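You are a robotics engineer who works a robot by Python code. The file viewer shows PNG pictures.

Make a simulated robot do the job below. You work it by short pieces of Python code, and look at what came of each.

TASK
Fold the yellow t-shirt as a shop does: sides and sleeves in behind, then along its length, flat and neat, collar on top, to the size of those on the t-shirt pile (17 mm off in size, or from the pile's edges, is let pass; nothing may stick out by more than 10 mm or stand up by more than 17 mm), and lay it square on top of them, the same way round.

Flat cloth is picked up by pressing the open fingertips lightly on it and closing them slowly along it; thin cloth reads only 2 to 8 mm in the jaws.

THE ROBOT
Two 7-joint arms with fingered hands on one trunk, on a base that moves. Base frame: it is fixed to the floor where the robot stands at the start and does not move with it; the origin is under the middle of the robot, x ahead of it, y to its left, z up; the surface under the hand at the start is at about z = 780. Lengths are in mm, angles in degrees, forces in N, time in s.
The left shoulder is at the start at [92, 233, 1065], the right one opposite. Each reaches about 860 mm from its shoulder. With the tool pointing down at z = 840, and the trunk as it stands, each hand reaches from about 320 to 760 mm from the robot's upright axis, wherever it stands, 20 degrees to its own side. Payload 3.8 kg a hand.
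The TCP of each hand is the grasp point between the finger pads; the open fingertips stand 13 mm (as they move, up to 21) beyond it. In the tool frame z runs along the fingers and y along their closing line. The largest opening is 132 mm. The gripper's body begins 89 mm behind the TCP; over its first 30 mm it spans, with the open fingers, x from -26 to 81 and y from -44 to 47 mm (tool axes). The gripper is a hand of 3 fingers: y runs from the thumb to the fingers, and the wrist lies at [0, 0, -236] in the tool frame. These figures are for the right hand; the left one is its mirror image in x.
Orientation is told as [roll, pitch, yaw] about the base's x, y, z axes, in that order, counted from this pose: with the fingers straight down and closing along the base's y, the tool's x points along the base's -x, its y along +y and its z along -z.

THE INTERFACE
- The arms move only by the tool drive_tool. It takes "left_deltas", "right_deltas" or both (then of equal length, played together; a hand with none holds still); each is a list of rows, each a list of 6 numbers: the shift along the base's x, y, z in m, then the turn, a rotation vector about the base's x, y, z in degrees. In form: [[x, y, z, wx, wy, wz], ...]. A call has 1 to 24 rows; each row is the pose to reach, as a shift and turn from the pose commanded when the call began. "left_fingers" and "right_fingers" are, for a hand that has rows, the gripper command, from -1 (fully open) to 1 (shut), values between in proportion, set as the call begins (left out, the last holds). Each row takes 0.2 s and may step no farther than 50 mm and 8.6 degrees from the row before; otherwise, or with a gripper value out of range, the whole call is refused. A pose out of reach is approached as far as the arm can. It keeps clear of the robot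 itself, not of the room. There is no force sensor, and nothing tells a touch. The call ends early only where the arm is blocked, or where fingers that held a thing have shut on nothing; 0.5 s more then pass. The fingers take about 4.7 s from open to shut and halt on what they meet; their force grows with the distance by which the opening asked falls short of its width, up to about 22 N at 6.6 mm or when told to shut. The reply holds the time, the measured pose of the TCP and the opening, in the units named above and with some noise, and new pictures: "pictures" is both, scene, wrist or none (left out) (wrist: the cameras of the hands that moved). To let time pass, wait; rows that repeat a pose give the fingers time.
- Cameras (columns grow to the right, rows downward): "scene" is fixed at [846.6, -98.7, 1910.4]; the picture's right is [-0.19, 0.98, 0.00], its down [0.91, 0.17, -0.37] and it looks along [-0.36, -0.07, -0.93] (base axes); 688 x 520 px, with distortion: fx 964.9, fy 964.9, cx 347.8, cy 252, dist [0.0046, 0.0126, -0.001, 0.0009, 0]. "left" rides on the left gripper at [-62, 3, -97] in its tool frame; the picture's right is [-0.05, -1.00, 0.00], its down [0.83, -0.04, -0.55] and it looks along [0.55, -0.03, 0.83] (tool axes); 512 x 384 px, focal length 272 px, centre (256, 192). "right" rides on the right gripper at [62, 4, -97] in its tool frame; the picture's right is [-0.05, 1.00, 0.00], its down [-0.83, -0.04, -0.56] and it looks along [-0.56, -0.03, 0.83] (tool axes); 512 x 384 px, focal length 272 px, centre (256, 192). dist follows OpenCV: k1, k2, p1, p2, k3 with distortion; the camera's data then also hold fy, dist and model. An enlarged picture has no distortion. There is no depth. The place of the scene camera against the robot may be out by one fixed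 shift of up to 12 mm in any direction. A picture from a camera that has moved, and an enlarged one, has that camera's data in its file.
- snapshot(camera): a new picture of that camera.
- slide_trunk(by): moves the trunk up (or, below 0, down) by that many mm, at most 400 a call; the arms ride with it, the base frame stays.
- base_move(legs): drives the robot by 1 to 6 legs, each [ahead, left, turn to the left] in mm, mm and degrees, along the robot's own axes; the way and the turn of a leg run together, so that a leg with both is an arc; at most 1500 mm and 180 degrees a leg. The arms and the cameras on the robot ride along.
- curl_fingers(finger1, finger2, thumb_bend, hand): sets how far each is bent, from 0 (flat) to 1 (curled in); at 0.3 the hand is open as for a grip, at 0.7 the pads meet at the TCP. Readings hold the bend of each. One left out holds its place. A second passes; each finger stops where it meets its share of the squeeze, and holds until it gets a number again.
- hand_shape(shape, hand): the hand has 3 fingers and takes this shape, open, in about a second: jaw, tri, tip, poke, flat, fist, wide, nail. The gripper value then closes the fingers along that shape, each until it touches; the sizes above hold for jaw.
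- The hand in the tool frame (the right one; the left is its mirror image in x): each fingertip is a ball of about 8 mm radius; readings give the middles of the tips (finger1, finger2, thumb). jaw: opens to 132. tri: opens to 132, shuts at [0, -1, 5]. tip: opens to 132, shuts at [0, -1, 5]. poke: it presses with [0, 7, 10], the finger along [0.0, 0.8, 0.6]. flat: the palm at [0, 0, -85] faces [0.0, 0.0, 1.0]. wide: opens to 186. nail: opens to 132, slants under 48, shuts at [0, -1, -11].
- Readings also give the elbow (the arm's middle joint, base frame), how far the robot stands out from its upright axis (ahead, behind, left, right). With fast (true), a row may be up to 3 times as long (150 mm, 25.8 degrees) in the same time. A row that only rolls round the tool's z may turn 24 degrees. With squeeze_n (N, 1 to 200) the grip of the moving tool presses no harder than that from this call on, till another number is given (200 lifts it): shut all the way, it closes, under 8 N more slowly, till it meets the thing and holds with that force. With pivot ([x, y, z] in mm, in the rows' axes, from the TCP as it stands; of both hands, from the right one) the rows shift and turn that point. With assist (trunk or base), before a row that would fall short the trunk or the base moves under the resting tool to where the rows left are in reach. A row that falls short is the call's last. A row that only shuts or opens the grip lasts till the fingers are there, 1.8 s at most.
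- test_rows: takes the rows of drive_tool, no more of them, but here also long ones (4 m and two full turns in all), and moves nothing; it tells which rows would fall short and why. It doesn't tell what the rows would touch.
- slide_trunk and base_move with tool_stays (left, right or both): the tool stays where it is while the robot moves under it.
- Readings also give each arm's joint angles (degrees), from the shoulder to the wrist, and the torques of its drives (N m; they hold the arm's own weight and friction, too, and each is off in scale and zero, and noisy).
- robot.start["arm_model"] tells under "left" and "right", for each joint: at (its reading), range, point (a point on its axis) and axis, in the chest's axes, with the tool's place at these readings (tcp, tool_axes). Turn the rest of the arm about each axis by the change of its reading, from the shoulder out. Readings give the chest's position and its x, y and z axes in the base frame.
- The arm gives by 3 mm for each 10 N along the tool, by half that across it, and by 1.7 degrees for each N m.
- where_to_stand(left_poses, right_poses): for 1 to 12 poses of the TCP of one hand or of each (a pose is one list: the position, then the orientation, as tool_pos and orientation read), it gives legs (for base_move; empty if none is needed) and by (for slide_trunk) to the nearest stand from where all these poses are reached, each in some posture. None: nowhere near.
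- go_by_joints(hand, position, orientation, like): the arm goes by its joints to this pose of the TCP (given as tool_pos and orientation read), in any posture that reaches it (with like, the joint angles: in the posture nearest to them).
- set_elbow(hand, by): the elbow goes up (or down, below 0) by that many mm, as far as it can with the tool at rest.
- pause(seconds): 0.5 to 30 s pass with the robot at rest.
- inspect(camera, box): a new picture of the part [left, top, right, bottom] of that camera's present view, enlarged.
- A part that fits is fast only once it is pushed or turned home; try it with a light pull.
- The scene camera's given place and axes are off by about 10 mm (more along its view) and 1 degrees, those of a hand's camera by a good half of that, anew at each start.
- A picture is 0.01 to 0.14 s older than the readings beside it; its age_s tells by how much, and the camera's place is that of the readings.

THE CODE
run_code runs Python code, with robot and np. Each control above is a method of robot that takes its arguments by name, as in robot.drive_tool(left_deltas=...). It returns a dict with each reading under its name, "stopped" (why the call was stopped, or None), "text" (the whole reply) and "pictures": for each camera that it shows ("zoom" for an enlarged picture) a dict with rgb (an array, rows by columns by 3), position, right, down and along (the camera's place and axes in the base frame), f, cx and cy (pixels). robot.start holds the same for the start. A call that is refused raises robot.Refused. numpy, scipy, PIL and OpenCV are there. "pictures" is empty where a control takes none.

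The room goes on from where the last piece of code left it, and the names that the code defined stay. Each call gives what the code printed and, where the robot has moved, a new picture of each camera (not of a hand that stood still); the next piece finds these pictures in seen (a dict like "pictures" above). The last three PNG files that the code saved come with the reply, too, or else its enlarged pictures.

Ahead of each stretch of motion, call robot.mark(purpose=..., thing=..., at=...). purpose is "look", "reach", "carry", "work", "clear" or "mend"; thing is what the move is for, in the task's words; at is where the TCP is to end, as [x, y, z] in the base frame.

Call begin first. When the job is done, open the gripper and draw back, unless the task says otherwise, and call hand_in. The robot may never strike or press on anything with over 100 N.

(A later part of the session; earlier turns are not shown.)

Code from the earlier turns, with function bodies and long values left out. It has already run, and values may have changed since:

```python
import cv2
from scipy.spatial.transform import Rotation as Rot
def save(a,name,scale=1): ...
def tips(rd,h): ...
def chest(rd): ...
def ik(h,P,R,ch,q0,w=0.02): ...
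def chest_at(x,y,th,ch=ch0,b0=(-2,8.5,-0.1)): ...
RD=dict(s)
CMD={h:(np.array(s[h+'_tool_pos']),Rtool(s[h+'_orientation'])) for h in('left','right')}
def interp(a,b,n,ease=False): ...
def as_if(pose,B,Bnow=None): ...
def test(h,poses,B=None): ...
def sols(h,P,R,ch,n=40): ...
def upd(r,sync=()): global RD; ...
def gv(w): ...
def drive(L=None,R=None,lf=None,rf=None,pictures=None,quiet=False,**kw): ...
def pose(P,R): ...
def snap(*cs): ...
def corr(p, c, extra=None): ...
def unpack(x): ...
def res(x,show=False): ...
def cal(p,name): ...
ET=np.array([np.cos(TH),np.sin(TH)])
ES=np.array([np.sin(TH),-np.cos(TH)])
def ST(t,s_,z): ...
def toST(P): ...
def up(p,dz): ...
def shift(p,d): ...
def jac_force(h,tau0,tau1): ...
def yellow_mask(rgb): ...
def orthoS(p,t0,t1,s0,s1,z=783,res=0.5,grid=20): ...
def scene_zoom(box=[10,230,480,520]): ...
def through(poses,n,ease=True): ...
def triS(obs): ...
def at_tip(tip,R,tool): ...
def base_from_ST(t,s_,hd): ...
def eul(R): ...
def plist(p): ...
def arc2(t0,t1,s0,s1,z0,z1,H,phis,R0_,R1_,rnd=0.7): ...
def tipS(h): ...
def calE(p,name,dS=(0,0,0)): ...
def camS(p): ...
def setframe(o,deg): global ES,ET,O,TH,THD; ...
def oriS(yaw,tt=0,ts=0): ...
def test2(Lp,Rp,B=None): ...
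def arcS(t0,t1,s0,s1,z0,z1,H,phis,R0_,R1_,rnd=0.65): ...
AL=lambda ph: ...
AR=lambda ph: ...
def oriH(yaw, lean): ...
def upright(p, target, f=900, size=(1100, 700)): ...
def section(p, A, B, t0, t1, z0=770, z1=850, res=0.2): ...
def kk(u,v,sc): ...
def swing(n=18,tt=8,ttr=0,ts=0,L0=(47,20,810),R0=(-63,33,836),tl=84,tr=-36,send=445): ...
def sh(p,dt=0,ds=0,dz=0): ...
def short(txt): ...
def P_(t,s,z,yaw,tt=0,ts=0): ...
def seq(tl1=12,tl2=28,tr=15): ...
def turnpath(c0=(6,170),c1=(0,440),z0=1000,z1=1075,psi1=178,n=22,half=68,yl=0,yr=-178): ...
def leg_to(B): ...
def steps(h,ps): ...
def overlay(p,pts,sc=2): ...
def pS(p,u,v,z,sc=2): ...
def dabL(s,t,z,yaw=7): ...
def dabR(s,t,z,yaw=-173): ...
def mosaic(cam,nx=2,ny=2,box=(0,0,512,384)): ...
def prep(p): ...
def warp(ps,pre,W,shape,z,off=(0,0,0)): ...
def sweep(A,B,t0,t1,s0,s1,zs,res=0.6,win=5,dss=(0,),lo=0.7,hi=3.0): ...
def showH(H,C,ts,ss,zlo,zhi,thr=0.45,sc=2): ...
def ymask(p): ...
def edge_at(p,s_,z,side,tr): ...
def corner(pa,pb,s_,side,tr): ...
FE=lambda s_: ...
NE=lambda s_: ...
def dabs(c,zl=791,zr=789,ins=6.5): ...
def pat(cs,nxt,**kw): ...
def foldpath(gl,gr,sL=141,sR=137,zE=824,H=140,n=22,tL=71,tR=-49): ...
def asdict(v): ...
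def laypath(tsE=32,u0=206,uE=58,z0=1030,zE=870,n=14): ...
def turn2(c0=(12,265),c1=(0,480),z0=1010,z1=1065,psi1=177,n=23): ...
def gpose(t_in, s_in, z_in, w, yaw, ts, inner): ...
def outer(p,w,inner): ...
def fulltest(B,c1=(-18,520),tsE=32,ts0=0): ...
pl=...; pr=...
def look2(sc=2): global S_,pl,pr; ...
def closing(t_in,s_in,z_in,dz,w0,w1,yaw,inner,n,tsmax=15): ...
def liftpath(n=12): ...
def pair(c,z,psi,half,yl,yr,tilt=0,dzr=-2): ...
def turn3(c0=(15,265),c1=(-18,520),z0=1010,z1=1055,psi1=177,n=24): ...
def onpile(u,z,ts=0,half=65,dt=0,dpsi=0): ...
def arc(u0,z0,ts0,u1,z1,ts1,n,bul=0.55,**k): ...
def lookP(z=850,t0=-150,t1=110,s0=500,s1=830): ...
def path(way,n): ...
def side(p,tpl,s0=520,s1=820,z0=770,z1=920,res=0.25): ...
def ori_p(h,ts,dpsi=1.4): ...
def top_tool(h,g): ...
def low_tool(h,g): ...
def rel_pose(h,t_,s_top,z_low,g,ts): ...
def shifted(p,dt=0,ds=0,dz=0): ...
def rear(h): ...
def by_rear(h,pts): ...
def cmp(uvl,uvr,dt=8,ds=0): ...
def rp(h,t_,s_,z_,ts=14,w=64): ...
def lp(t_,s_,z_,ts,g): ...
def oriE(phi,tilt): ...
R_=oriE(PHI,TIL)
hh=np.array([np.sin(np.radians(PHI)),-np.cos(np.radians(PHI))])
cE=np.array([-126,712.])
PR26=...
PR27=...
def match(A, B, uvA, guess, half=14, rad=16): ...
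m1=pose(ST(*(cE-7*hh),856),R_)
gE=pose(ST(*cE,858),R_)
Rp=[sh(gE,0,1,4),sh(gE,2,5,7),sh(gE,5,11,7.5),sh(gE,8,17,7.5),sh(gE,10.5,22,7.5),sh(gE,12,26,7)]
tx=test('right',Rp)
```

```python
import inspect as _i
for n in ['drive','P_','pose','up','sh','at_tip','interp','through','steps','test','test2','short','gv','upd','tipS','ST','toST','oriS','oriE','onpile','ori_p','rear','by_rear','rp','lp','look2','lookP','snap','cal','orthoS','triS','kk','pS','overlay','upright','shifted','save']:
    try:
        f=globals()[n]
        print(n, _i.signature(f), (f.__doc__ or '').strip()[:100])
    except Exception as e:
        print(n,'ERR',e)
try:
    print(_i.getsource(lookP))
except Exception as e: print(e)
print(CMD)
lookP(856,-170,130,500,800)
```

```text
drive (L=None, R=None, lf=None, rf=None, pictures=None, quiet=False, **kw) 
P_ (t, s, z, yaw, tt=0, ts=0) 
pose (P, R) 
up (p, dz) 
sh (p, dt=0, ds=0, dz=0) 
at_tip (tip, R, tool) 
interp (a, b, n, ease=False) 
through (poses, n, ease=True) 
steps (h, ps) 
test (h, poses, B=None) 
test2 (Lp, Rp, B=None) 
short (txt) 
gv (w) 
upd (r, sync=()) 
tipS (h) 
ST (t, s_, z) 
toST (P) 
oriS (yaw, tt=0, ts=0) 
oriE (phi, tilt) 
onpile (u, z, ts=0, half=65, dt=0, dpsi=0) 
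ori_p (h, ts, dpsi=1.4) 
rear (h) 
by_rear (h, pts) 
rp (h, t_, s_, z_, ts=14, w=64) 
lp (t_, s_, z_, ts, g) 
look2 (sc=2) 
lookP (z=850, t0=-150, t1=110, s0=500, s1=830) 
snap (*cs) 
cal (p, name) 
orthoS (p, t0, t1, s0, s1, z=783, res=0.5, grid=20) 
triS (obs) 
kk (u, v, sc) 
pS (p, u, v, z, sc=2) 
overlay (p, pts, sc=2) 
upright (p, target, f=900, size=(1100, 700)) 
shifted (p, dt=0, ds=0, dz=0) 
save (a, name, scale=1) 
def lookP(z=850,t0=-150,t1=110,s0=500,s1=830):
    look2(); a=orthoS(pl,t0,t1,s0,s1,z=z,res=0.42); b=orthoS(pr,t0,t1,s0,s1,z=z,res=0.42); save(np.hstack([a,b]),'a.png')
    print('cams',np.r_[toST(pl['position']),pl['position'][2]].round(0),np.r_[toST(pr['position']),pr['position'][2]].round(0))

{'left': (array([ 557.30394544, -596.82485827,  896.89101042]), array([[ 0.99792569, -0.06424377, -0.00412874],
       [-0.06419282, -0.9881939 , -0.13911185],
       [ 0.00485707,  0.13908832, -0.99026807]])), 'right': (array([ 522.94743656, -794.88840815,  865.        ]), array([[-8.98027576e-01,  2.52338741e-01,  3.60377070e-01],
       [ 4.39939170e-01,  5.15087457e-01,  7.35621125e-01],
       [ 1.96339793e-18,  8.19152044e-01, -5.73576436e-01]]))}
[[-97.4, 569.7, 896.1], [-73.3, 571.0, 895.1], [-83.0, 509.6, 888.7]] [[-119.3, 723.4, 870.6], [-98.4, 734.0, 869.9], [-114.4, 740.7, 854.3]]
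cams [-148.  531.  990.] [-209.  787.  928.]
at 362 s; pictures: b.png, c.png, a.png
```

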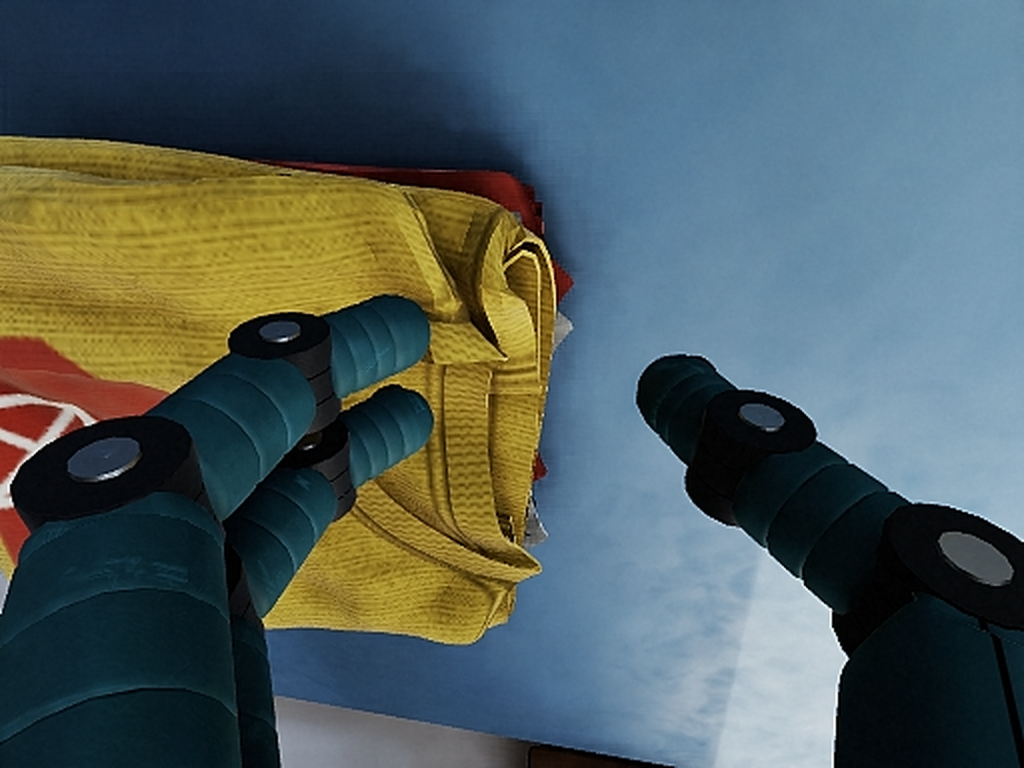

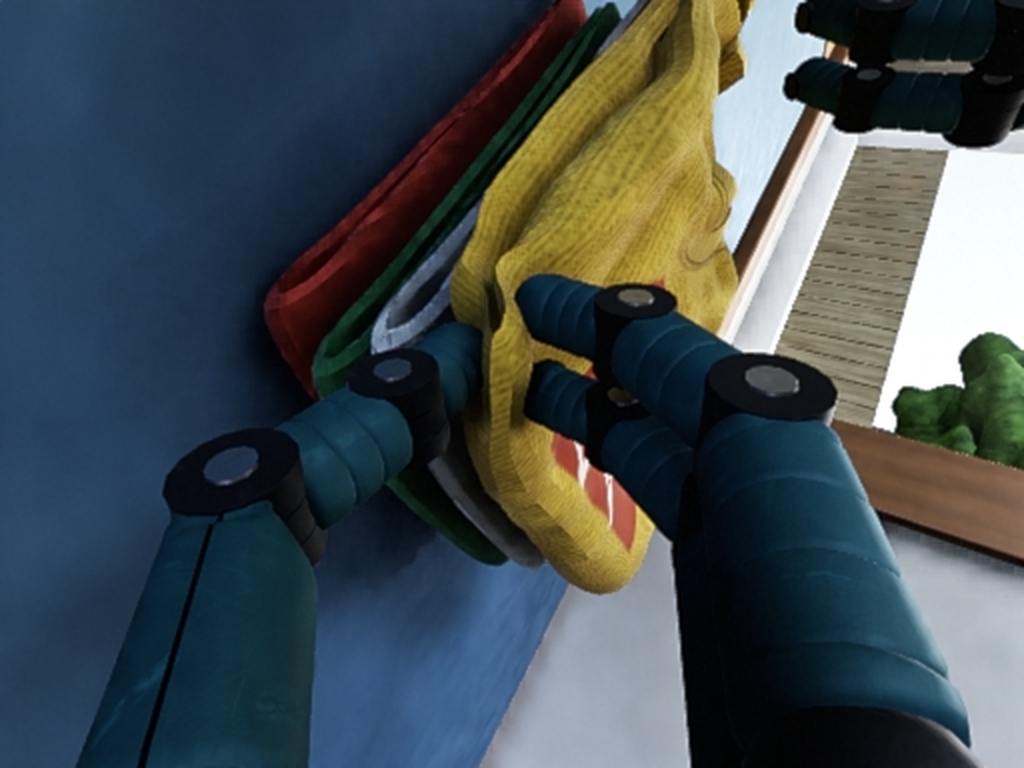

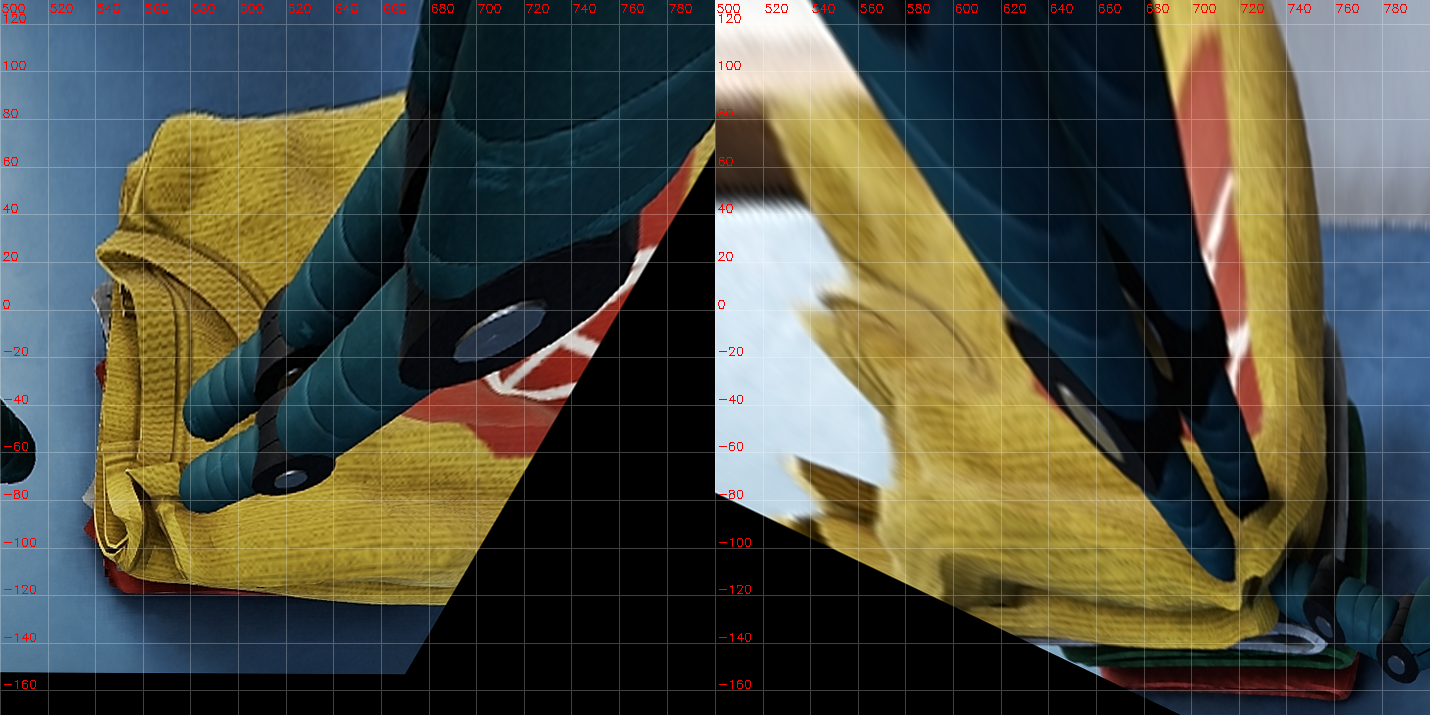

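```python
U=upright(pr,ST(-60,720,850),f=800,size=(1200,800)); save(U['rgb'],'a.png')
for z in (845,855,865): print(z,pS(pr,610,590,z),pS(pr,645,545,z))
for z in (830,835,840): print('white far',z,pS(pr,538,562,z))
for z in (810,815,820): print('green far',z,pS(pr,500,562,z))
U2=upright(pl,ST(-60,600,850),f=600,size=(1200,900)); save(U2['rgb'],'b.png')
```

```text
845 [163.1 729.  845. ] [207.1 681.1 845. ]
855 [118.3 735.9 855. ] [157.1 693.7 855. ]
865 [ 73.6 742.8 865. ] [107.1 706.4 865. ]
white far 830 [ 60.2 748.6 830. ]
white far 835 [ 46.5 750.6 835. ]
white far 840 [ 32.7 752.5 840. ]
green far 810 [ 64.3 756.9 810. ]
green far 815 [ 52.8 758.2 815. ]
green far 820 [ 41.2 759.4 820. ]
at 362 s; pictures: a.png, b.png
```

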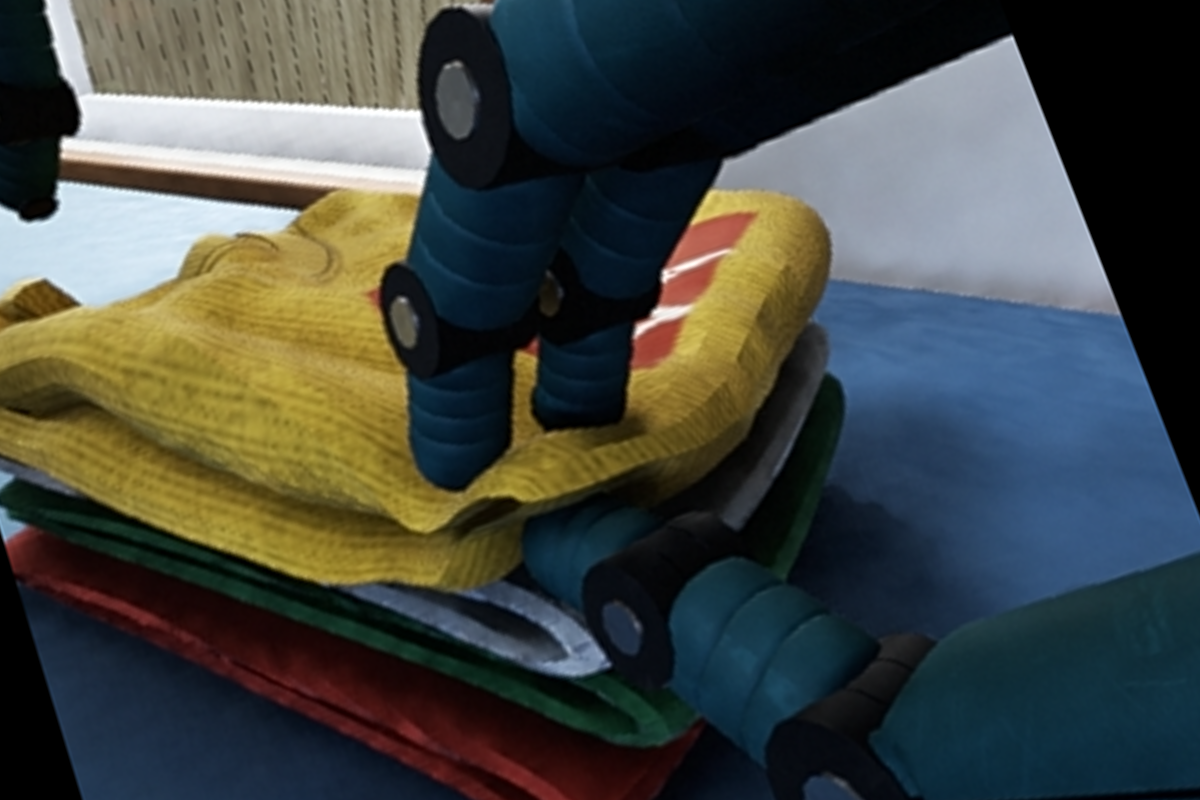

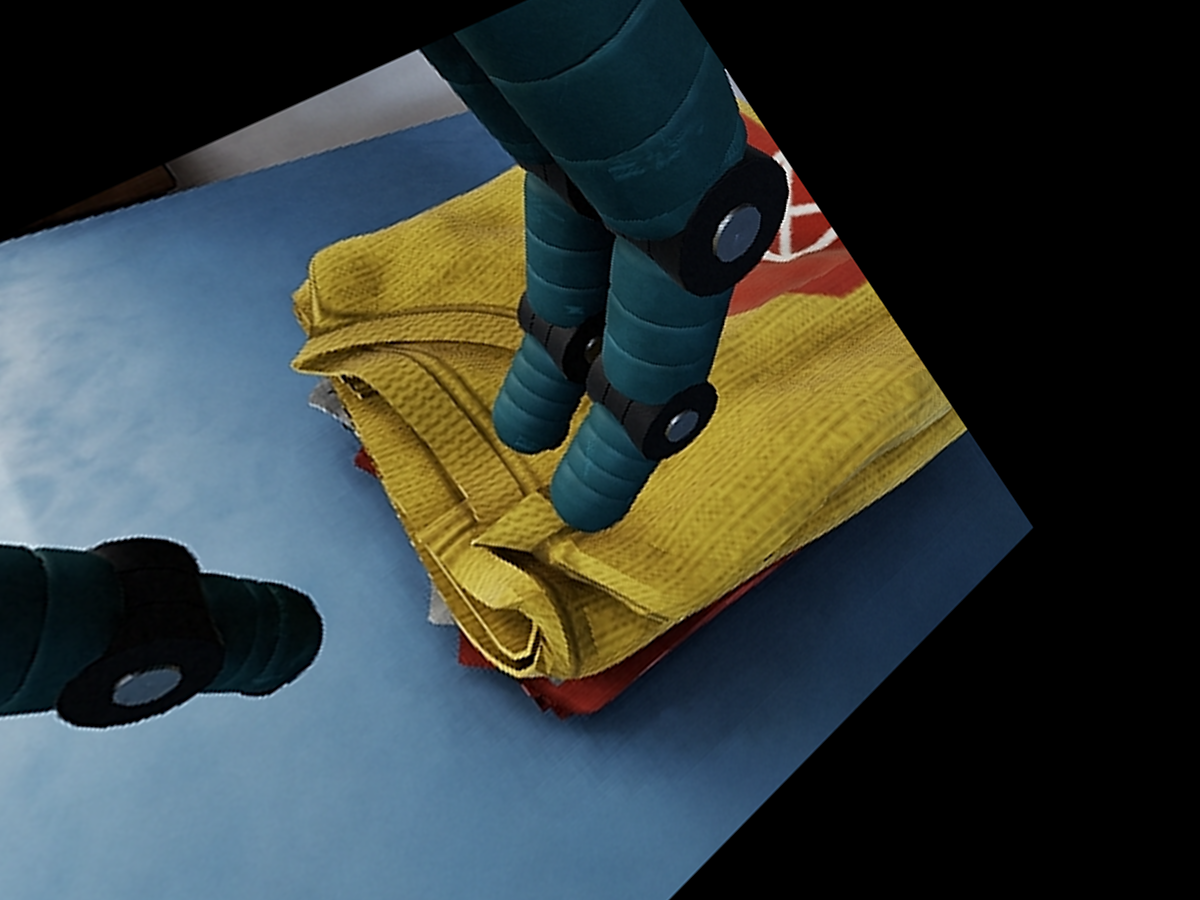

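```python
print(RD['right_grip_width'],RD['right_fingertips'] if 'right_fingertips' in RD else None, hh)
T=tips(RD,'right'); th0=np.array(T[2]); R_=CMD['right'][1]
print('thumb tool',R_.T@(th0-np.array(RD['right_tool_pos'])), low_tool('right',16.6+RD['right_grip_width']))
e=th0-(CMD['right'][0]+R_@np.array(low_tool('right',16.6+RD['right_grip_width'])))
print(e)
H3=np.r_[hh[0]*ET+hh[1]*ES,0]
w0=RD['right_grip_width']; ps=[]
for i,(b,dz) in enumerate([(0,0),(0,0),(2,-1),(7,-2),(15,-3),(26,-3),(38,0)]):
    g=16.6+min(44,w0+28*0.2*(i+0.6))
    ps.append(at_tip(th0-e-b*H3+[0,0,dz],R_,low_tool('right',g)))
tgt=P_(-85,740,955,0,0,0)
mid=sh(ps[-1],-6,12,45)
ps2=through([ps[-1],mid,tgt],12)
allp=ps+ps2
print(steps('right',allp)); print(short(test('right',allp)))
for p in allp: print(np.r_[toST(p[0]),p[0][2]].round(0), np.r_[toST(p[0]+p[1]@low_tool('right',60)),(p[0]+p[1]@low_tool('right',60))[2]].round(0))
```

```text
0.3 [[11.9, 11.0, 6.6], [-11.5, 9.9, 6.4], [0.2, -10.2, 4.7]] [ 0.42261826 -0.90630779]
thumb tool [  0.18070573 -10.19205357   4.71798575] [0, 8.450000000000001, 4.8]
[ -4.34338367 -10.59471169 -14.82363485]
(np.float64(22.42240136991652), np.float64(7.1237235478975425))
every row is in reach
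right fingertips at the last pose, as now bent (base frame): [[540.0, -787.0, 949.0], [564.0, -788.0, 949.0], [551.0, -809.0, 950.0]]
[-114.  739.  864.] [-105.  720.  885.]
[-115.  740.  861.] [-106.  721.  883.]
[-117.  744.  858.] [-108.  724.  880.]
[-119.  750.  855.] [-110.  730.  877.]
[-123.  758.  851.] [-115.  739.  873.]
[-129.  770.  849.] [-120.  751.  871.]
[-135.  782.  850.] [-126.  763.  872.]
[-138.  788.  870.] [-129.  769.  892.]
[-140.  794.  891.] [-131.  775.  913.]
[-140.  794.  903.] [-132.  773.  923.]
[-139.  794.  914.] [-131.  770.  932.]
[-137.  793.  925.] [-130.  767.  940.]
[-133.  790.  934.] [-127.  763.  946.]
[-128.  786.  941.] [-122.  757.  950.]
[-120.  779.  947.] [-116.  749.  953.]
[-112.  770.  951.] [-109.  740.  953.]
[-102.  760.  954.] [-101.  730.  953.]
[-93. 750. 955.] [-92. 719. 952.]
[-85. 740. 955.] [-85. 710. 950.]
at 362 s; pictures: scene
```

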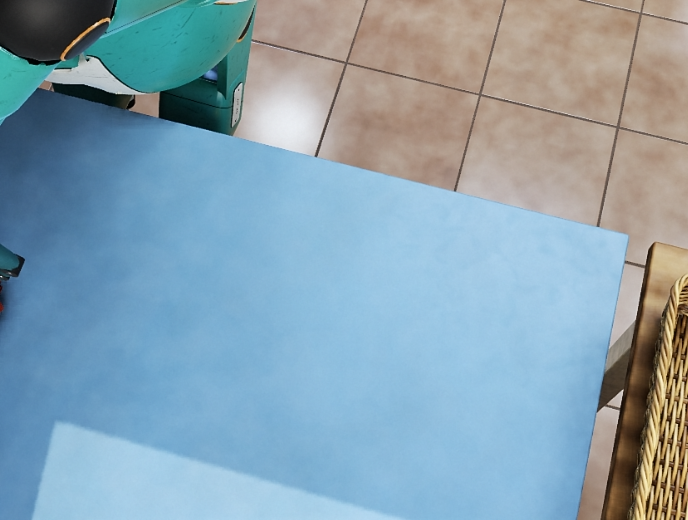

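```python
thumb=lambda g:[0.2,-g/2,4.7]
e=th0-(CMD['right'][0]+R_@np.array(thumb(20.4))); print(e)
ps=[]
for i,(b,dz) in enumerate([(0,0),(0,0),(2,-1),(7,-2),(15,-3),(26,-3),(38,0)]):
    g=min(16.6+44,20.4+28*0.2*(i+0.6))
    ps.append(at_tip(th0-e-b*H3+[0,0,dz],R_,thumb(g)))
tgt=P_(-85,735,955,0,0,0)
mid=sh(ps[-1],-5,10,42)
ps2=through([ps[-1],mid,tgt],12)
allp=ps+ps2
tx=test('right',allp); print(steps('right',allp)); print(short(tx))
for p in allp[:10]: print(np.r_[toST(p[0]),p[0][2]].round(0), np.r_[toST(p[0]+p[1]@thumb(60)),(p[0]+p[1]@thumb(60))[2]].round(0))
if 'every row' in tx and np.abs(e).max()<3:
    robot.mark(purpose='clear',thing='yellow t-shirt',at=tgt[0].round(0).tolist())
    drive(R=allp,rf=gv(44),squeeze_n=200)
    lookP(860,-170,130,500,800)
```

```text
[ 0.57837708 -1.00275635  0.39619313]
(np.float64(20.63581710429174), np.float64(7.163815944234736))
every row is in reach
right fingertips at the last pose, as now bent (base frame): [[540.0, -782.0, 949.0], [564.0, -783.0, 949.0], [552.0, -804.0, 950.0]]
[-114.  737.  866.] [-119.  749.  839.]
[-113.  736.  869.] [-119.  748.  841.]
[-113.  736.  870.] [-119.  748.  843.]
[-115.  739.  871.] [-120.  751.  844.]
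[-117.  745.  873.] [-123.  757.  845.]
[-121.  753.  875.] [-127.  765.  848.]
[-126.  763.  880.] [-131.  775.  853.]
[-128.  768.  899.] [-134.  780.  872.]
[-130.  772.  919.] [-136.  784.  892.]
[-130.  773.  927.] [-136.  787.  900.]
right t 366.5 pos [552.0, -793.6, 955.8] err [ 0.  -1.2  0.8] ori [0.0, 0.1, -1.2] w 44.2 tips [[11.9, 30.0, 4.9], [-11.3, 29.9, 4.3], [-0.2, -31.7, 4.7]] 
   q [116.0, 67.9, -79.3, 118.9, 103.9, -85.6, -22.5] tau [16.39, 4.63, 6.14, -2.2, 0.13, -0.14, -0.07]
[[-97.4, 569.7, 896.1], [-73.3, 571.0, 895.1], [-83.0, 509.6, 888.7]] [[-96.8, 706.1, 950.9], [-73.6, 706.3, 951.5], [-84.8, 767.9, 951.1]]
cams [-148.  532.  990.] [-151.  732. 1061.]
at 366 s; pictures: scene, right, b.png, c.png, a.png
```

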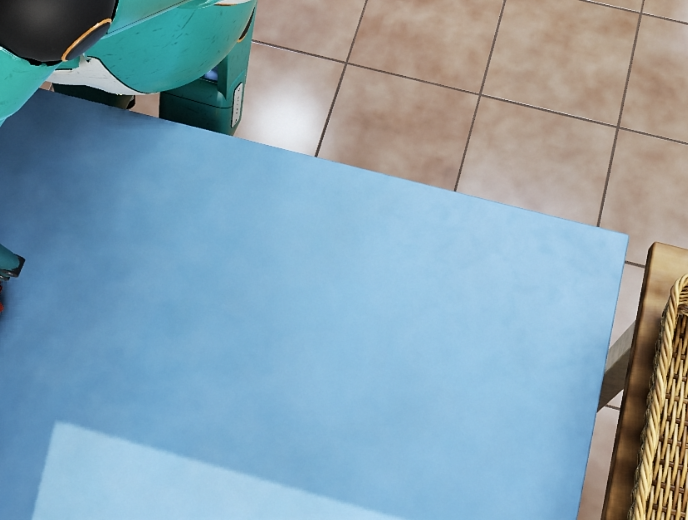

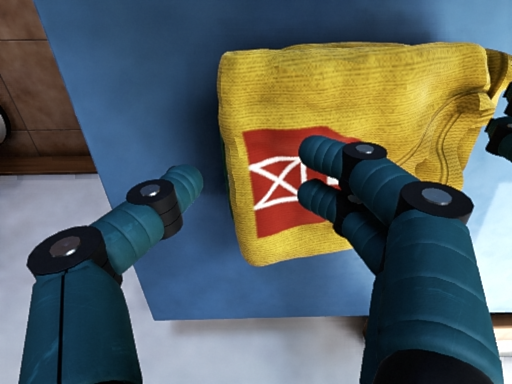

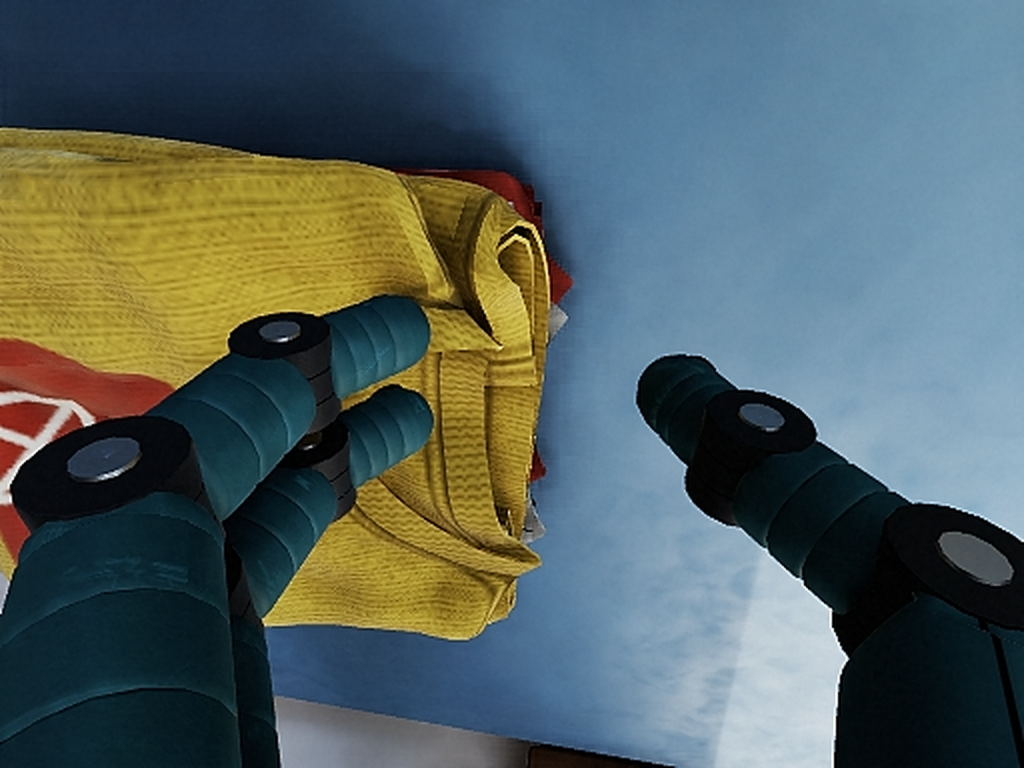

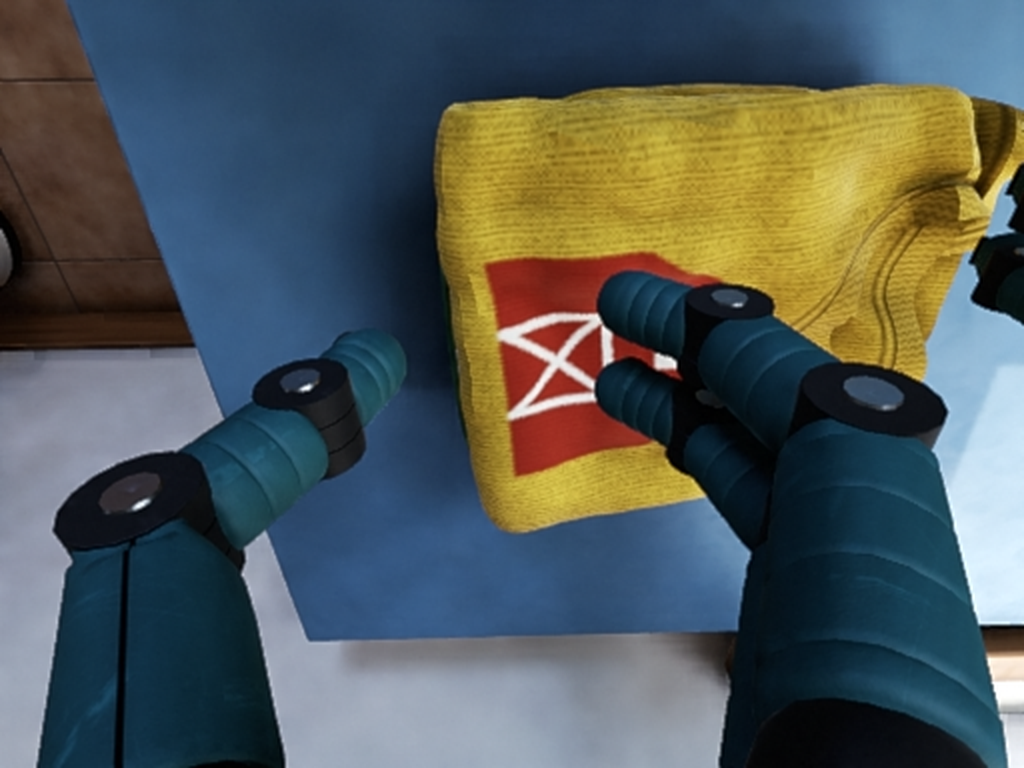

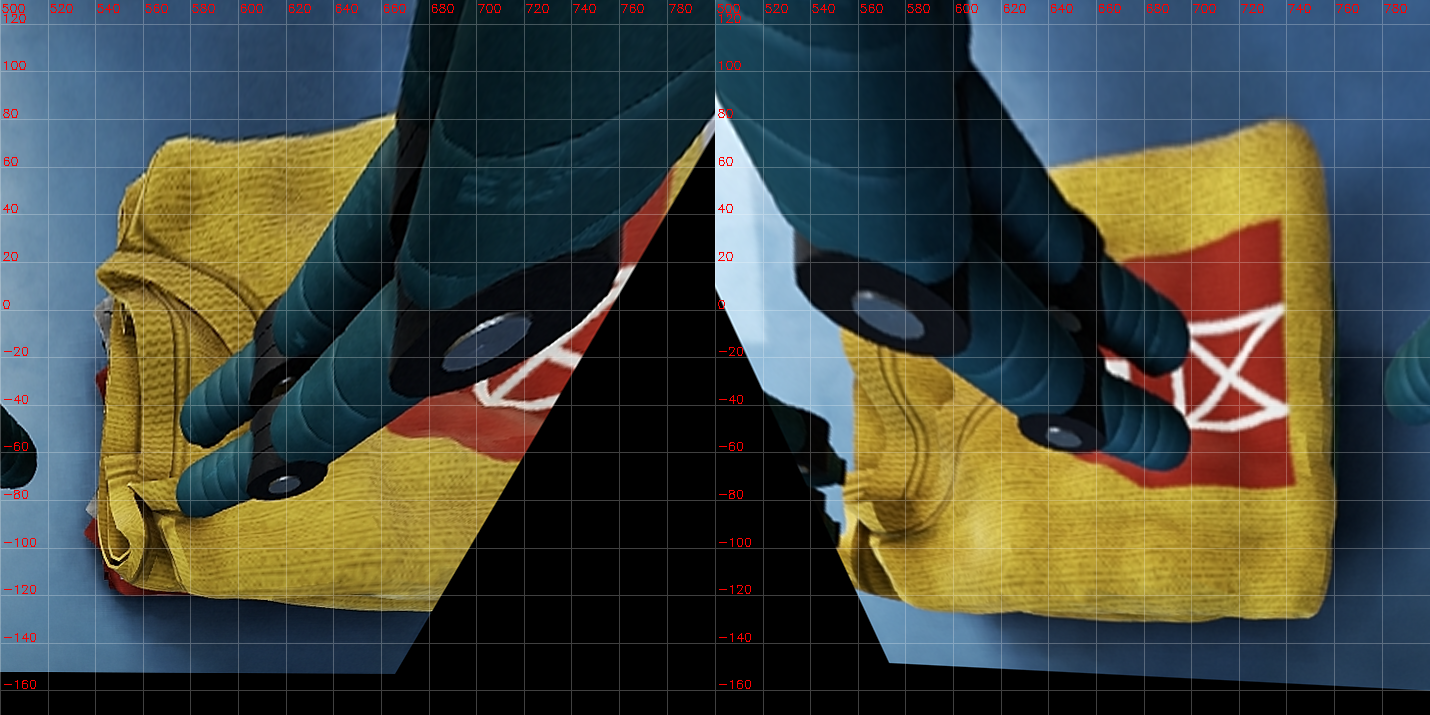

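```python
pl0,pr0=pl,pr
z=robot.inspect(camera='left',box=[180,70,300,200])['pictures']['zoom']; save(z['rgb'],'a.png',1.6); zl=z
z=robot.inspect(camera='right',box=[412,20,512,150])['pictures']['zoom']; save(z['rgb'],'b.png',1.6); zr=z
z=robot.inspect(camera='left',box=[170,200,300,330])['pictures']['zoom']; save(z['rgb'],'c.png',1.6)
print(zl['rgb'].shape,zr['rgb'].shape)
```

```text
(384, 512, 3) (384, 512, 3)
at 366 s; pictures: a.png, b.png, c.png
```

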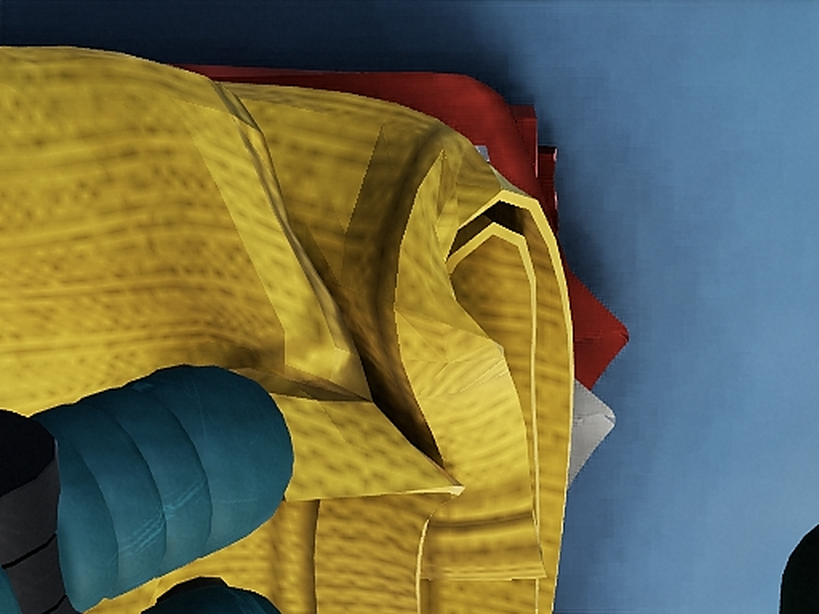

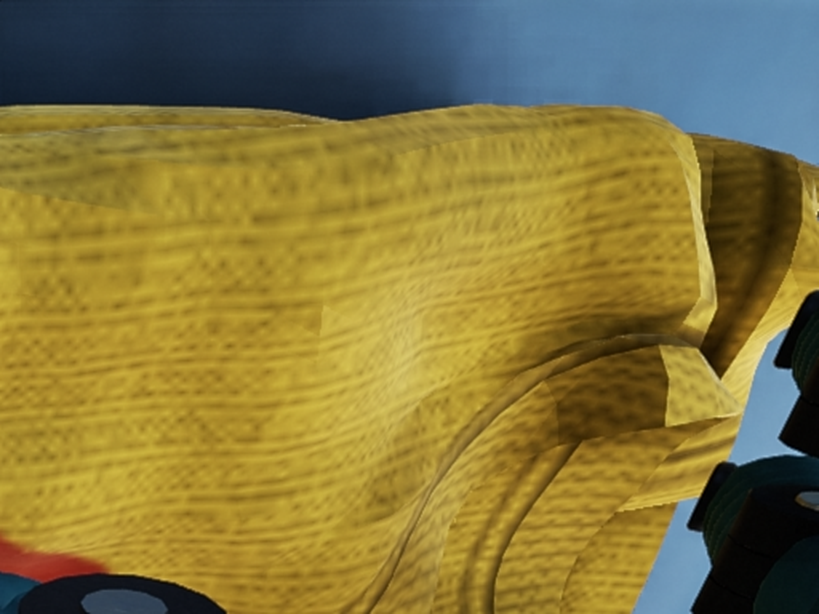

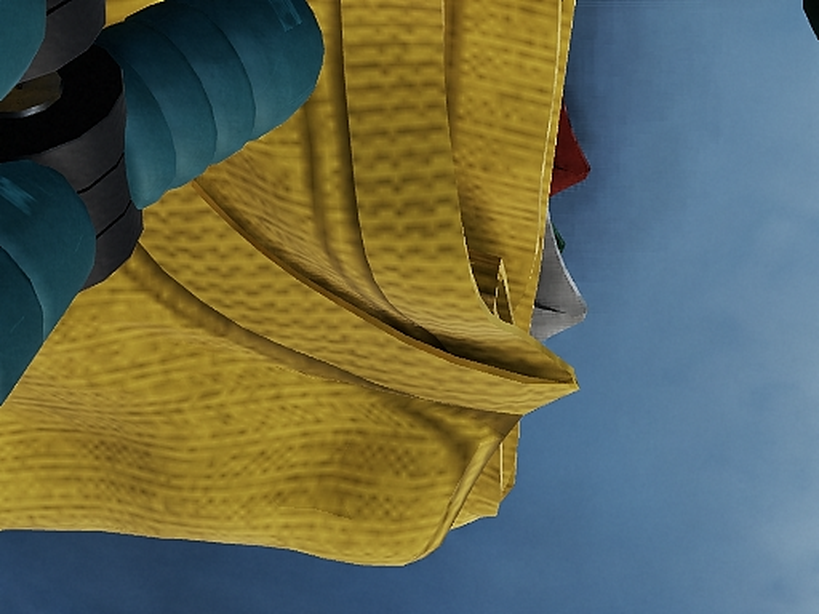

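```python
def oriL(phi,tilt): return Rot.from_euler('z',phi,degrees=True).as_matrix()@oriS(180,0,tilt)
def thp(h,t,s,z,R,g): return at_tip(ST(t,s,z),R,[0,-g/2,4.5])
for phi in (35,45,55,65):
  for tilt in (45,55):
    RL=oriL(phi,tilt); d=np.array([np.sin(np.radians(phi)),np.cos(np.radians(phi))])
    a=thp('left',-105-45*d[0],592-45*d[1],862,RL,60); b=thp('left',-105,592,860,RL,60)
    ps=through([CMD['left'],up(a,30),a],14)+[b]
    print(phi,tilt,short(test('left',ps))[:260].replace('\n',' | '))
for phi in (25,35,45):
    RR=oriE(phi,55); d=np.array([np.sin(np.radians(phi)),-np.cos(np.radians(phi))])
    a=thp('right',-122-50*d[0],728-50*d[1],842,RR,60); b=thp('right',-122,728,842,RR,60)
    ps=through([CMD['right'],up(a,40),a],14)+[b]
    print('R',phi,short(test('right',ps))[:260].replace('\n',' | '))
```

```text
35 45 left hand would fall short: row 5, 6, 7, 8, 9, 10, 11, 12, 13, 14, 15 (row 5: joint 3, 7 at its end (1 is at the shoulder); short by 5.0 mm and 4.0 degrees; another posture of the arm reaches the last pose; ) | left fingertips at the last pose, as now bent (base
35 55 left hand would fall short: row 5, 6, 7, 8, 9, 10, 11, 12, 13, 14, 15 (row 5: joint 3, 7 at its end (1 is at the shoulder); short by 9.0 mm and 8.0 degrees; the last pose is in reach with the trunk moved by 50.0 mm; ) | left fingertips at the last pose, as now b
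45 45 left hand would fall short: row 5, 6, 7, 8, 9, 10, 11, 12, 13, 14, 15 (row 5: joint 3, 7 at its end (1 is at the shoulder); short by 7.0 mm and 7.0 degrees; another posture of the arm reaches the last pose; ) | left fingertips at the last pose, as now bent (base
45 55 left hand would fall short: row 4, 5, 6, 7, 8, 9, 10, 11, 12, 13, 14, 15 (row 4: joint 3, 7 at its end (1 is at the shoulder); short by 6.0 mm and 5.0 degrees; the last pose is in reach with the trunk moved by 50.0 mm; ) | left fingertips at the last pose, as no
55 45 left hand would fall short: row 4, 5, 6, 7, 8, 9, 10, 11, 12, 13, 14, 15 (row 4: joint 1, 3, 7 at its end (1 is at the shoulder); short by 5.0 mm and 4.0 degrees; another posture of the arm reaches the last pose; ) | left fingertips at the last pose, as now bent
55 55 left hand would fall short: row 4, 5, 6, 7, 8, 9, 10, 11, 12, 13, 14, 15 (row 4: joint 3, 7 at its end (1 is at the shoulder); short by 7.0 mm and 6.0 degrees; another posture of the arm reaches the last pose; ) | left fingertips at the last pose, as now bent (b
65 45 left hand would fall short: row 4, 5, 6, 7, 8, 9, 10, 11, 12, 13, 14, 15 (row 4: joint 1, 3, 7 at its end (1 is at the shoulder); short by 7.0 mm and 6.0 degrees; another posture of the arm reaches the last pose; ) | left fingertips at the last pose, as now bent
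65 55 left hand would fall short: row 4, 5, 6, 7, 8, 9, 10, 11, 12, 13, 14, 15 (row 4: joint 1, 3, 7 at its end (1 is at the shoulder); short by 9.0 mm and 8.0 degrees; another posture of the arm reaches the last pose; ) | left fingertips at the last pose, as now bent
R 25 every row is in reach | right fingertips at the last pose, as now bent (base frame): [[519.0, -749.0, 891.0], [541.0, -759.0, 891.0], [515.0, -786.0, 842.0]]
R 35 every row is in reach | right fingertips at the last pose, as now bent (base frame): [[526.0, -750.0, 891.0], [545.0, -764.0, 891.0], [514.0, -786.0, 842.0]]
R 45 right hand would fall short: row 9, 10, 11, 12, 13, 14 (row 9: joint 4 at its end (1 is at the shoulder); short by 7.0 mm and 6.0 degrees; another posture of the arm reaches the last pose; ) | right fingertips at the last pose, as now bent (base frame): [[532.0,
at 366 s; pictures: scene
```

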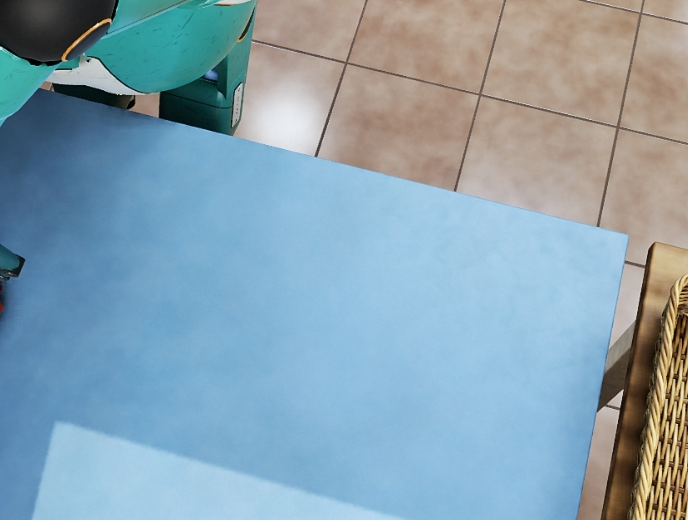

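```python
B0=RD['robot x, y, heading']
def Lposes(phi,tilt):
    RL=oriL(phi,tilt); d=np.array([np.sin(np.radians(phi)),np.cos(np.radians(phi))])
    a=thp('left',-105-45*d[0],592-45*d[1],862,RL,60); b=thp('left',-105,592,860,RL,60); c=sh(b,10,-25,10)
    return a,b,c
def Rposes(phi,tilt):
    RR=oriE(phi,tilt); d=np.array([np.sin(np.radians(phi)),-np.cos(np.radians(phi))])
    a=thp('right',-122-50*d[0],728-50*d[1],842,RR,60); b=thp('right',-122,728,842,RR,60); c=sh(b,12,20,15)
    return a,b,c
def tr(h,abc,B):
    a,b,c=[as_if(p,B) for p in abc]
    ps=through([CMD[h],up(a,35),a],16)+interp(a,b,2)+[c]
    t=test(h,ps); return 'OK' if 'every row' in t else short(t).split('\n')[0][:150]
for B in [(60,-560,-9.7),(0,-550,-9.7),(60,-640,-9.7),(0,-640,-9.7),(60,-500,-9.7),(0,-600,0),(60,-620,5),(-50,-600,-5)]:
    print(B)
    for phi,tilt in ((45,50),(60,50),(80,50)): print('   L',phi,tilt,tr('left',Lposes(phi,tilt),B))
    for phi,tilt in ((30,55),(50,55)): print('   R',phi,tilt,tr('right',Rposes(phi,tilt),B))
```

```text
(60, -560, -9.7)
   L 45 50 left hand would fall short: row 6, 7, 8, 9, 10, 11, 12, 13, 14, 15, 16, 17, 18, 19 (row 6: joint 3, 7 at its end (1 is at the shoulder); short by 6.0 
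   L 60 50 left hand would fall short: row 5, 6, 7, 8, 9, 10, 11, 12, 13, 14, 15, 16, 17, 18, 19 (row 5: joint 3, 7 at its end (1 is at the shoulder); short by 6
   L 80 50 left hand would fall short: row 4, 5, 6, 7, 8, 9, 10, 11, 12, 13, 14, 15, 16, 17, 18, 19 (row 4: joint 3, 7 at its end (1 is at the shoulder); short b
   R 30 55 OK
   R 50 55 OK
(0, -550, -9.7)
   L 45 50 left hand would fall short: row 8, 9, 10, 11, 12, 13, 14, 15, 16, 17, 18, 19 (row 8: joint 3, 7 at its end (1 is at the shoulder); short by 9.0 mm and
   L 60 50 left hand would fall short: row 6, 7, 8, 9, 10, 11, 12, 13, 14, 15, 16, 17, 18, 19 (row 6: joint 3, 7 at its end (1 is at the shoulder); short by 12.0
   L 80 50 left hand would fall short: row 5, 6, 7, 8, 9, 10, 11, 12, 13, 14, 15, 16, 17, 18, 19 (row 5: joint 3, 7 at its end (1 is at the shoulder); short by 1
   R 30 55 OK
   R 50 55 OK
(60, -640, -9.7)
   L 45 50 left hand would fall short: row 5, 6, 7, 8, 9, 10, 11, 12, 13, 14, 15, 16, 17, 18, 19 (row 5: joint 3, 7 at its end (1 is at the shoulder); short by 5
   L 60 50 left hand would fall short: row 4, 5, 6, 7, 8, 9, 10, 11, 12, 13, 14, 15, 16, 17, 18, 19 (row 4: joint 3, 7 at its end (1 is at the shoulder); short b
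   L 80 50 left hand would fall short: row 4, 5, 6, 7, 8, 9, 10, 11, 12, 13, 14, 15, 16, 17, 18, 19 (row 4: joint 3, 7 at its end (1 is at the shoulder); short b
   R 30 55 OK
   R 50 55 OK
(0, -640, -9.7)
   L 45 50 left hand would fall short: row 6, 7, 8, 9, 10, 11, 12, 13, 14, 15, 16, 17, 18, 19 (row 6: joint 3, 7 at its end (1 is at the shoulder); short by 5.0 
   L 60 50 left hand would fall short: row 5, 6, 7, 8, 9, 10, 11, 12, 13, 14, 15, 16, 17, 18, 19 (row 5: joint 3, 7 at its end (1 is at the shoulder); short by 1
   L 80 50 left hand would fall short: row 4, 5, 6, 7, 8, 9, 10, 11, 12, 13, 14, 15, 16, 17, 18, 19 (row 4: joint 3, 7 at its end (1 is at the shoulder); short b
   R 30 55 OK
   R 50 55 OK
(60, -500, -9.7)
   L 45 50 OK
   L 60 50 left hand would fall short: row 6, 7, 8, 9, 10, 11, 12, 13, 14, 15, 16 (row 6: joint 3, 7 at its end (1 is at the shoulder); short by 5.0 mm and 3.0 d
   L 80 50 left hand would fall short: row 5, 6, 7, 8, 9, 10, 11, 12, 13, 14, 15, 16, 17, 18, 19 (row 5: joint 1, 3, 7 at its end (1 is at the shoulder); short b
   R 30 55 OK
   R 50 55 OK
(0, -600, 0)
   L 45 50 OK
   L 60 50 left hand would fall short: row 7, 8, 9, 10, 11, 12, 13, 14, 15, 16 (row 7: joint 3, 7 at its end (1 is at the shoulder); short by 5.0 mm and 3.0 degr
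   L 80 50 left hand would fall short: row 6, 7, 8, 9, 10, 11, 12, 13, 14, 15, 16, 17, 18, 19 (row 6: joint 3, 7 at its end (1 is at the shoulder); short by 13.0
   R 30 55 OK
   R 50 55 OK
(60, -620, 5)
   L 45 50 OK
   L 60 50 OK
   L 80 50 left hand would fall short: row 6, 7, 8, 9, 10, 11, 12, 13, 14, 15, 16, 17 (row 6: joint 1, 3, 7 at its end (1 is at the shoulder); short by 11.0 mm a
   R 30 55 OK
   R 50 55 OK
(-50, -600, -5)
   L 45 50 OK
   L 60 50 left hand would fall short: row 7, 8, 9, 10, 11, 12, 13, 14, 15, 16, 17, 18, 19 (row 7: joint 3, 7 at its end (1 is at the shoulder); short by 6.0 mm 
   L 80 50 left hand would fall short: row 5, 6, 7, 8, 9, 10, 11, 12, 13, 14, 15, 16, 17, 18, 19 (row 5: joint 3, 7 at its end (1 is at the shoulder); short by 8
   R 30 55 OK
   R 50 55 OK
at 366 s; pictures: scene
```

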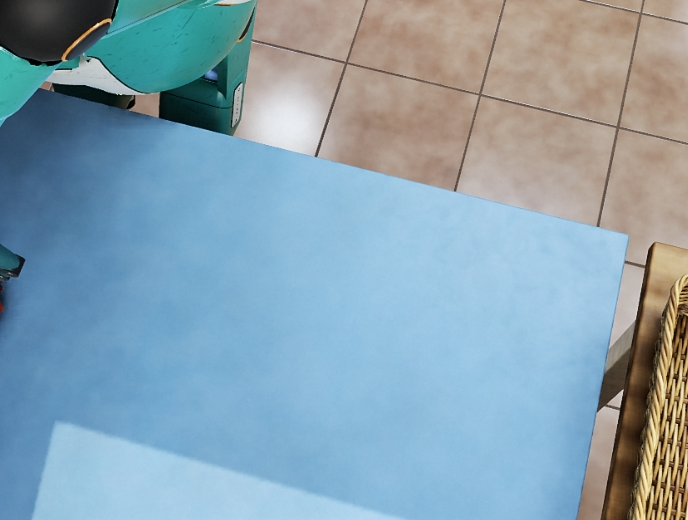

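```python
np.set_printoptions(suppress=True,linewidth=200)
ch=chest(RD)
for phi in (45,60):
    a,b,c=Lposes(phi,50)
    so=sols('left',b[0],b[1],ch,40)
    print(phi)
    for m,q,el in so[:10]: print(round(m),q.round(0),el.round(0))
B=(60,-620,5)
ch2=chest_at(*B,ch=ch,b0=B0)
a,b,c=Lposes(60,50)
so=sols('left',b[0],b[1],ch2,40)
for m,q,el in so[:14]: print(round(m),q.round(0),el.round(0))
q=np.array(RD['left_joint angles'])
for B in [(60,-620,5),(60,-600,10),(80,-580,10),(100,-560,10),(100,-600,20)]:
    ch2=chest_at(*B,ch=ch,b0=B0); q=np.array(RD['left_joint angles'])
    a2=as_if(a,B); b2=as_if(b,B)
    for p in through([CMD['left'],up(a2,35),a2],16)+[b2]:
        q,e,ea=ik('left',p[0],p[1],ch,q)
    print(B,q.round(0),round(e,1),round(ea,1),tr('left',Lposes(60,50),B),tr('right',Rposes(40,55),B))
```

```text
45
60
3 [ 18. -20. -35. 141. -28. -94.  -6.] [ 217. -480.  811.]
3 [ 18. -20. -35. 141. -28. -94.  -6.] [ 217. -480.  811.]
3 [ 18. -20. -35. 141. -28. -94.  -6.] [ 217. -480.  811.]
3 [ 20. -18. -35. 141. -27. -96.  -4.] [ 228. -471.  806.]
3 [ 20. -18. -35. 141. -27. -96.  -4.] [ 228. -471.  806.]
3 [ 20. -18. -35. 141. -27. -96.  -4.] [ 228. -471.  806.]
3 [ 20. -18. -35. 141. -27. -96.  -4.] [ 228. -471.  806.]
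3 [ 20. -17. -35. 141. -27. -96.  -3.] [ 230. -470.  806.]
3 [ 20. -18. -35. 141. -27. -96.  -4.] [ 228. -471.  806.]
21 [ 56.  14. -38. 123.  13. -90.  29.] [ 300. -347.  853.]
21 [ 56.  15. -38. 123.  13. -90.  29.] [ 302. -345.  855.]
21 [ 67.  26. -49. 123.  20. -85.  46.] [ 347. -298.  909.]
21 [ 69.  28. -51. 123.  21. -84.  49.] [ 354. -291.  921.]
21 [ 71.  30. -53. 123.  22. -83.  51.] [ 360. -286.  931.]
21 [ 71.  30. -53. 123.  22. -83.  51.] [ 360. -286.  932.]
20 [ 77.  34. -60. 124.  24. -80.  59.] [ 379. -273.  969.]
20 [ 85.  38. -68. 124.  26. -76.  68.] [ 395. -266. 1010.]
20 [ 87.  39. -70. 124.  27. -75.  70.] [ 398. -265. 1019.]
20 [ 117.   41. -102.  124.   27.  -60.  101.] [ 423. -299. 1174.]
20 [ 115.   41. -100.  124.   27.  -61.   99.] [ 423. -294. 1164.]
20 [ 115.   41. -100.  124.   27.  -61.   99.] [ 423. -294. 1164.]
20 [ 96.  41. -80. 124.  28. -70.  79.] [ 412. -267. 1070.]
20 [103.  42. -87. 124.  28. -67.  86.] [ 418. -273. 1102.]
(60, -620, 5) [ 149.   22. -135.  123.   14.  -45.  149.] 0.0 0.0 OK OK
(60, -600, 10) [ 158.    7. -139.  116.    8.  -38.  167.] 0.0 0.0 OK OK
(80, -580, 10) [ 147.   16. -125.  118.   24.  -46.  138.] 0.0 0.0 OK OK
(100, -560, 10) [ 143.   16. -118.  118.   29.  -51.  131.] 0.0 0.0 OK OK
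(100, -600, 20) [ 140.   16. -115.  116.   25.  -47.  123.] 0.0 0.0 OK right hand would fall short: row 9, 10, 11, 12, 13, 14, 15, 16, 17, 18 (row 9: joint 1, 4 at its end (1 is at the shoulder); short by 17.0 mm and 7.0
at 366 s; pictures: scene
```

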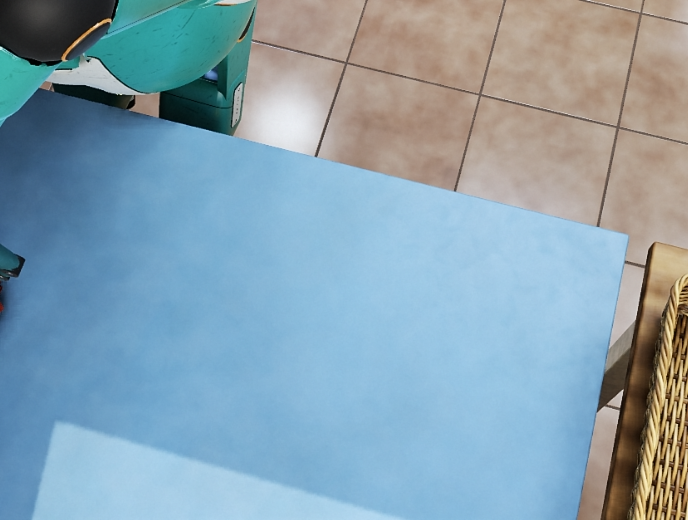

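```python
B=(50,-585,7)
oks=[tr('left',Lposes(60,50),B),tr('left',Lposes(50,55),B),tr('right',Rposes(40,55),B),tr('right',Rposes(25,55),B),tr('right',Rposes(60,55),B)]
print(oks,leg_to(B))
if all(o=='OK' for o in oks):
    robot.mark(purpose='mend',thing='yellow t-shirt',at=ST(-140,570,875).round(0).tolist())
    r=robot.base_move(legs=[leg_to(B)]); upd(r,('left','right')); print(r['stopped'],RD['robot x, y, heading'])
    lookP(860,-170,130,500,800); pl1,pr1=pl,pr
```

```text
['OK', 'OK', 'OK', 'OK', 'right hand would fall short: row 12, 13, 14, 15, 16 (row 12: joint 4 at its end (1 is at the shoulder); short by 6.0 mm and 5.0 degrees; another postu'] [-105.89914568117734, -25.60900122997327, 16.7]
at 366 s; pictures: scene
```

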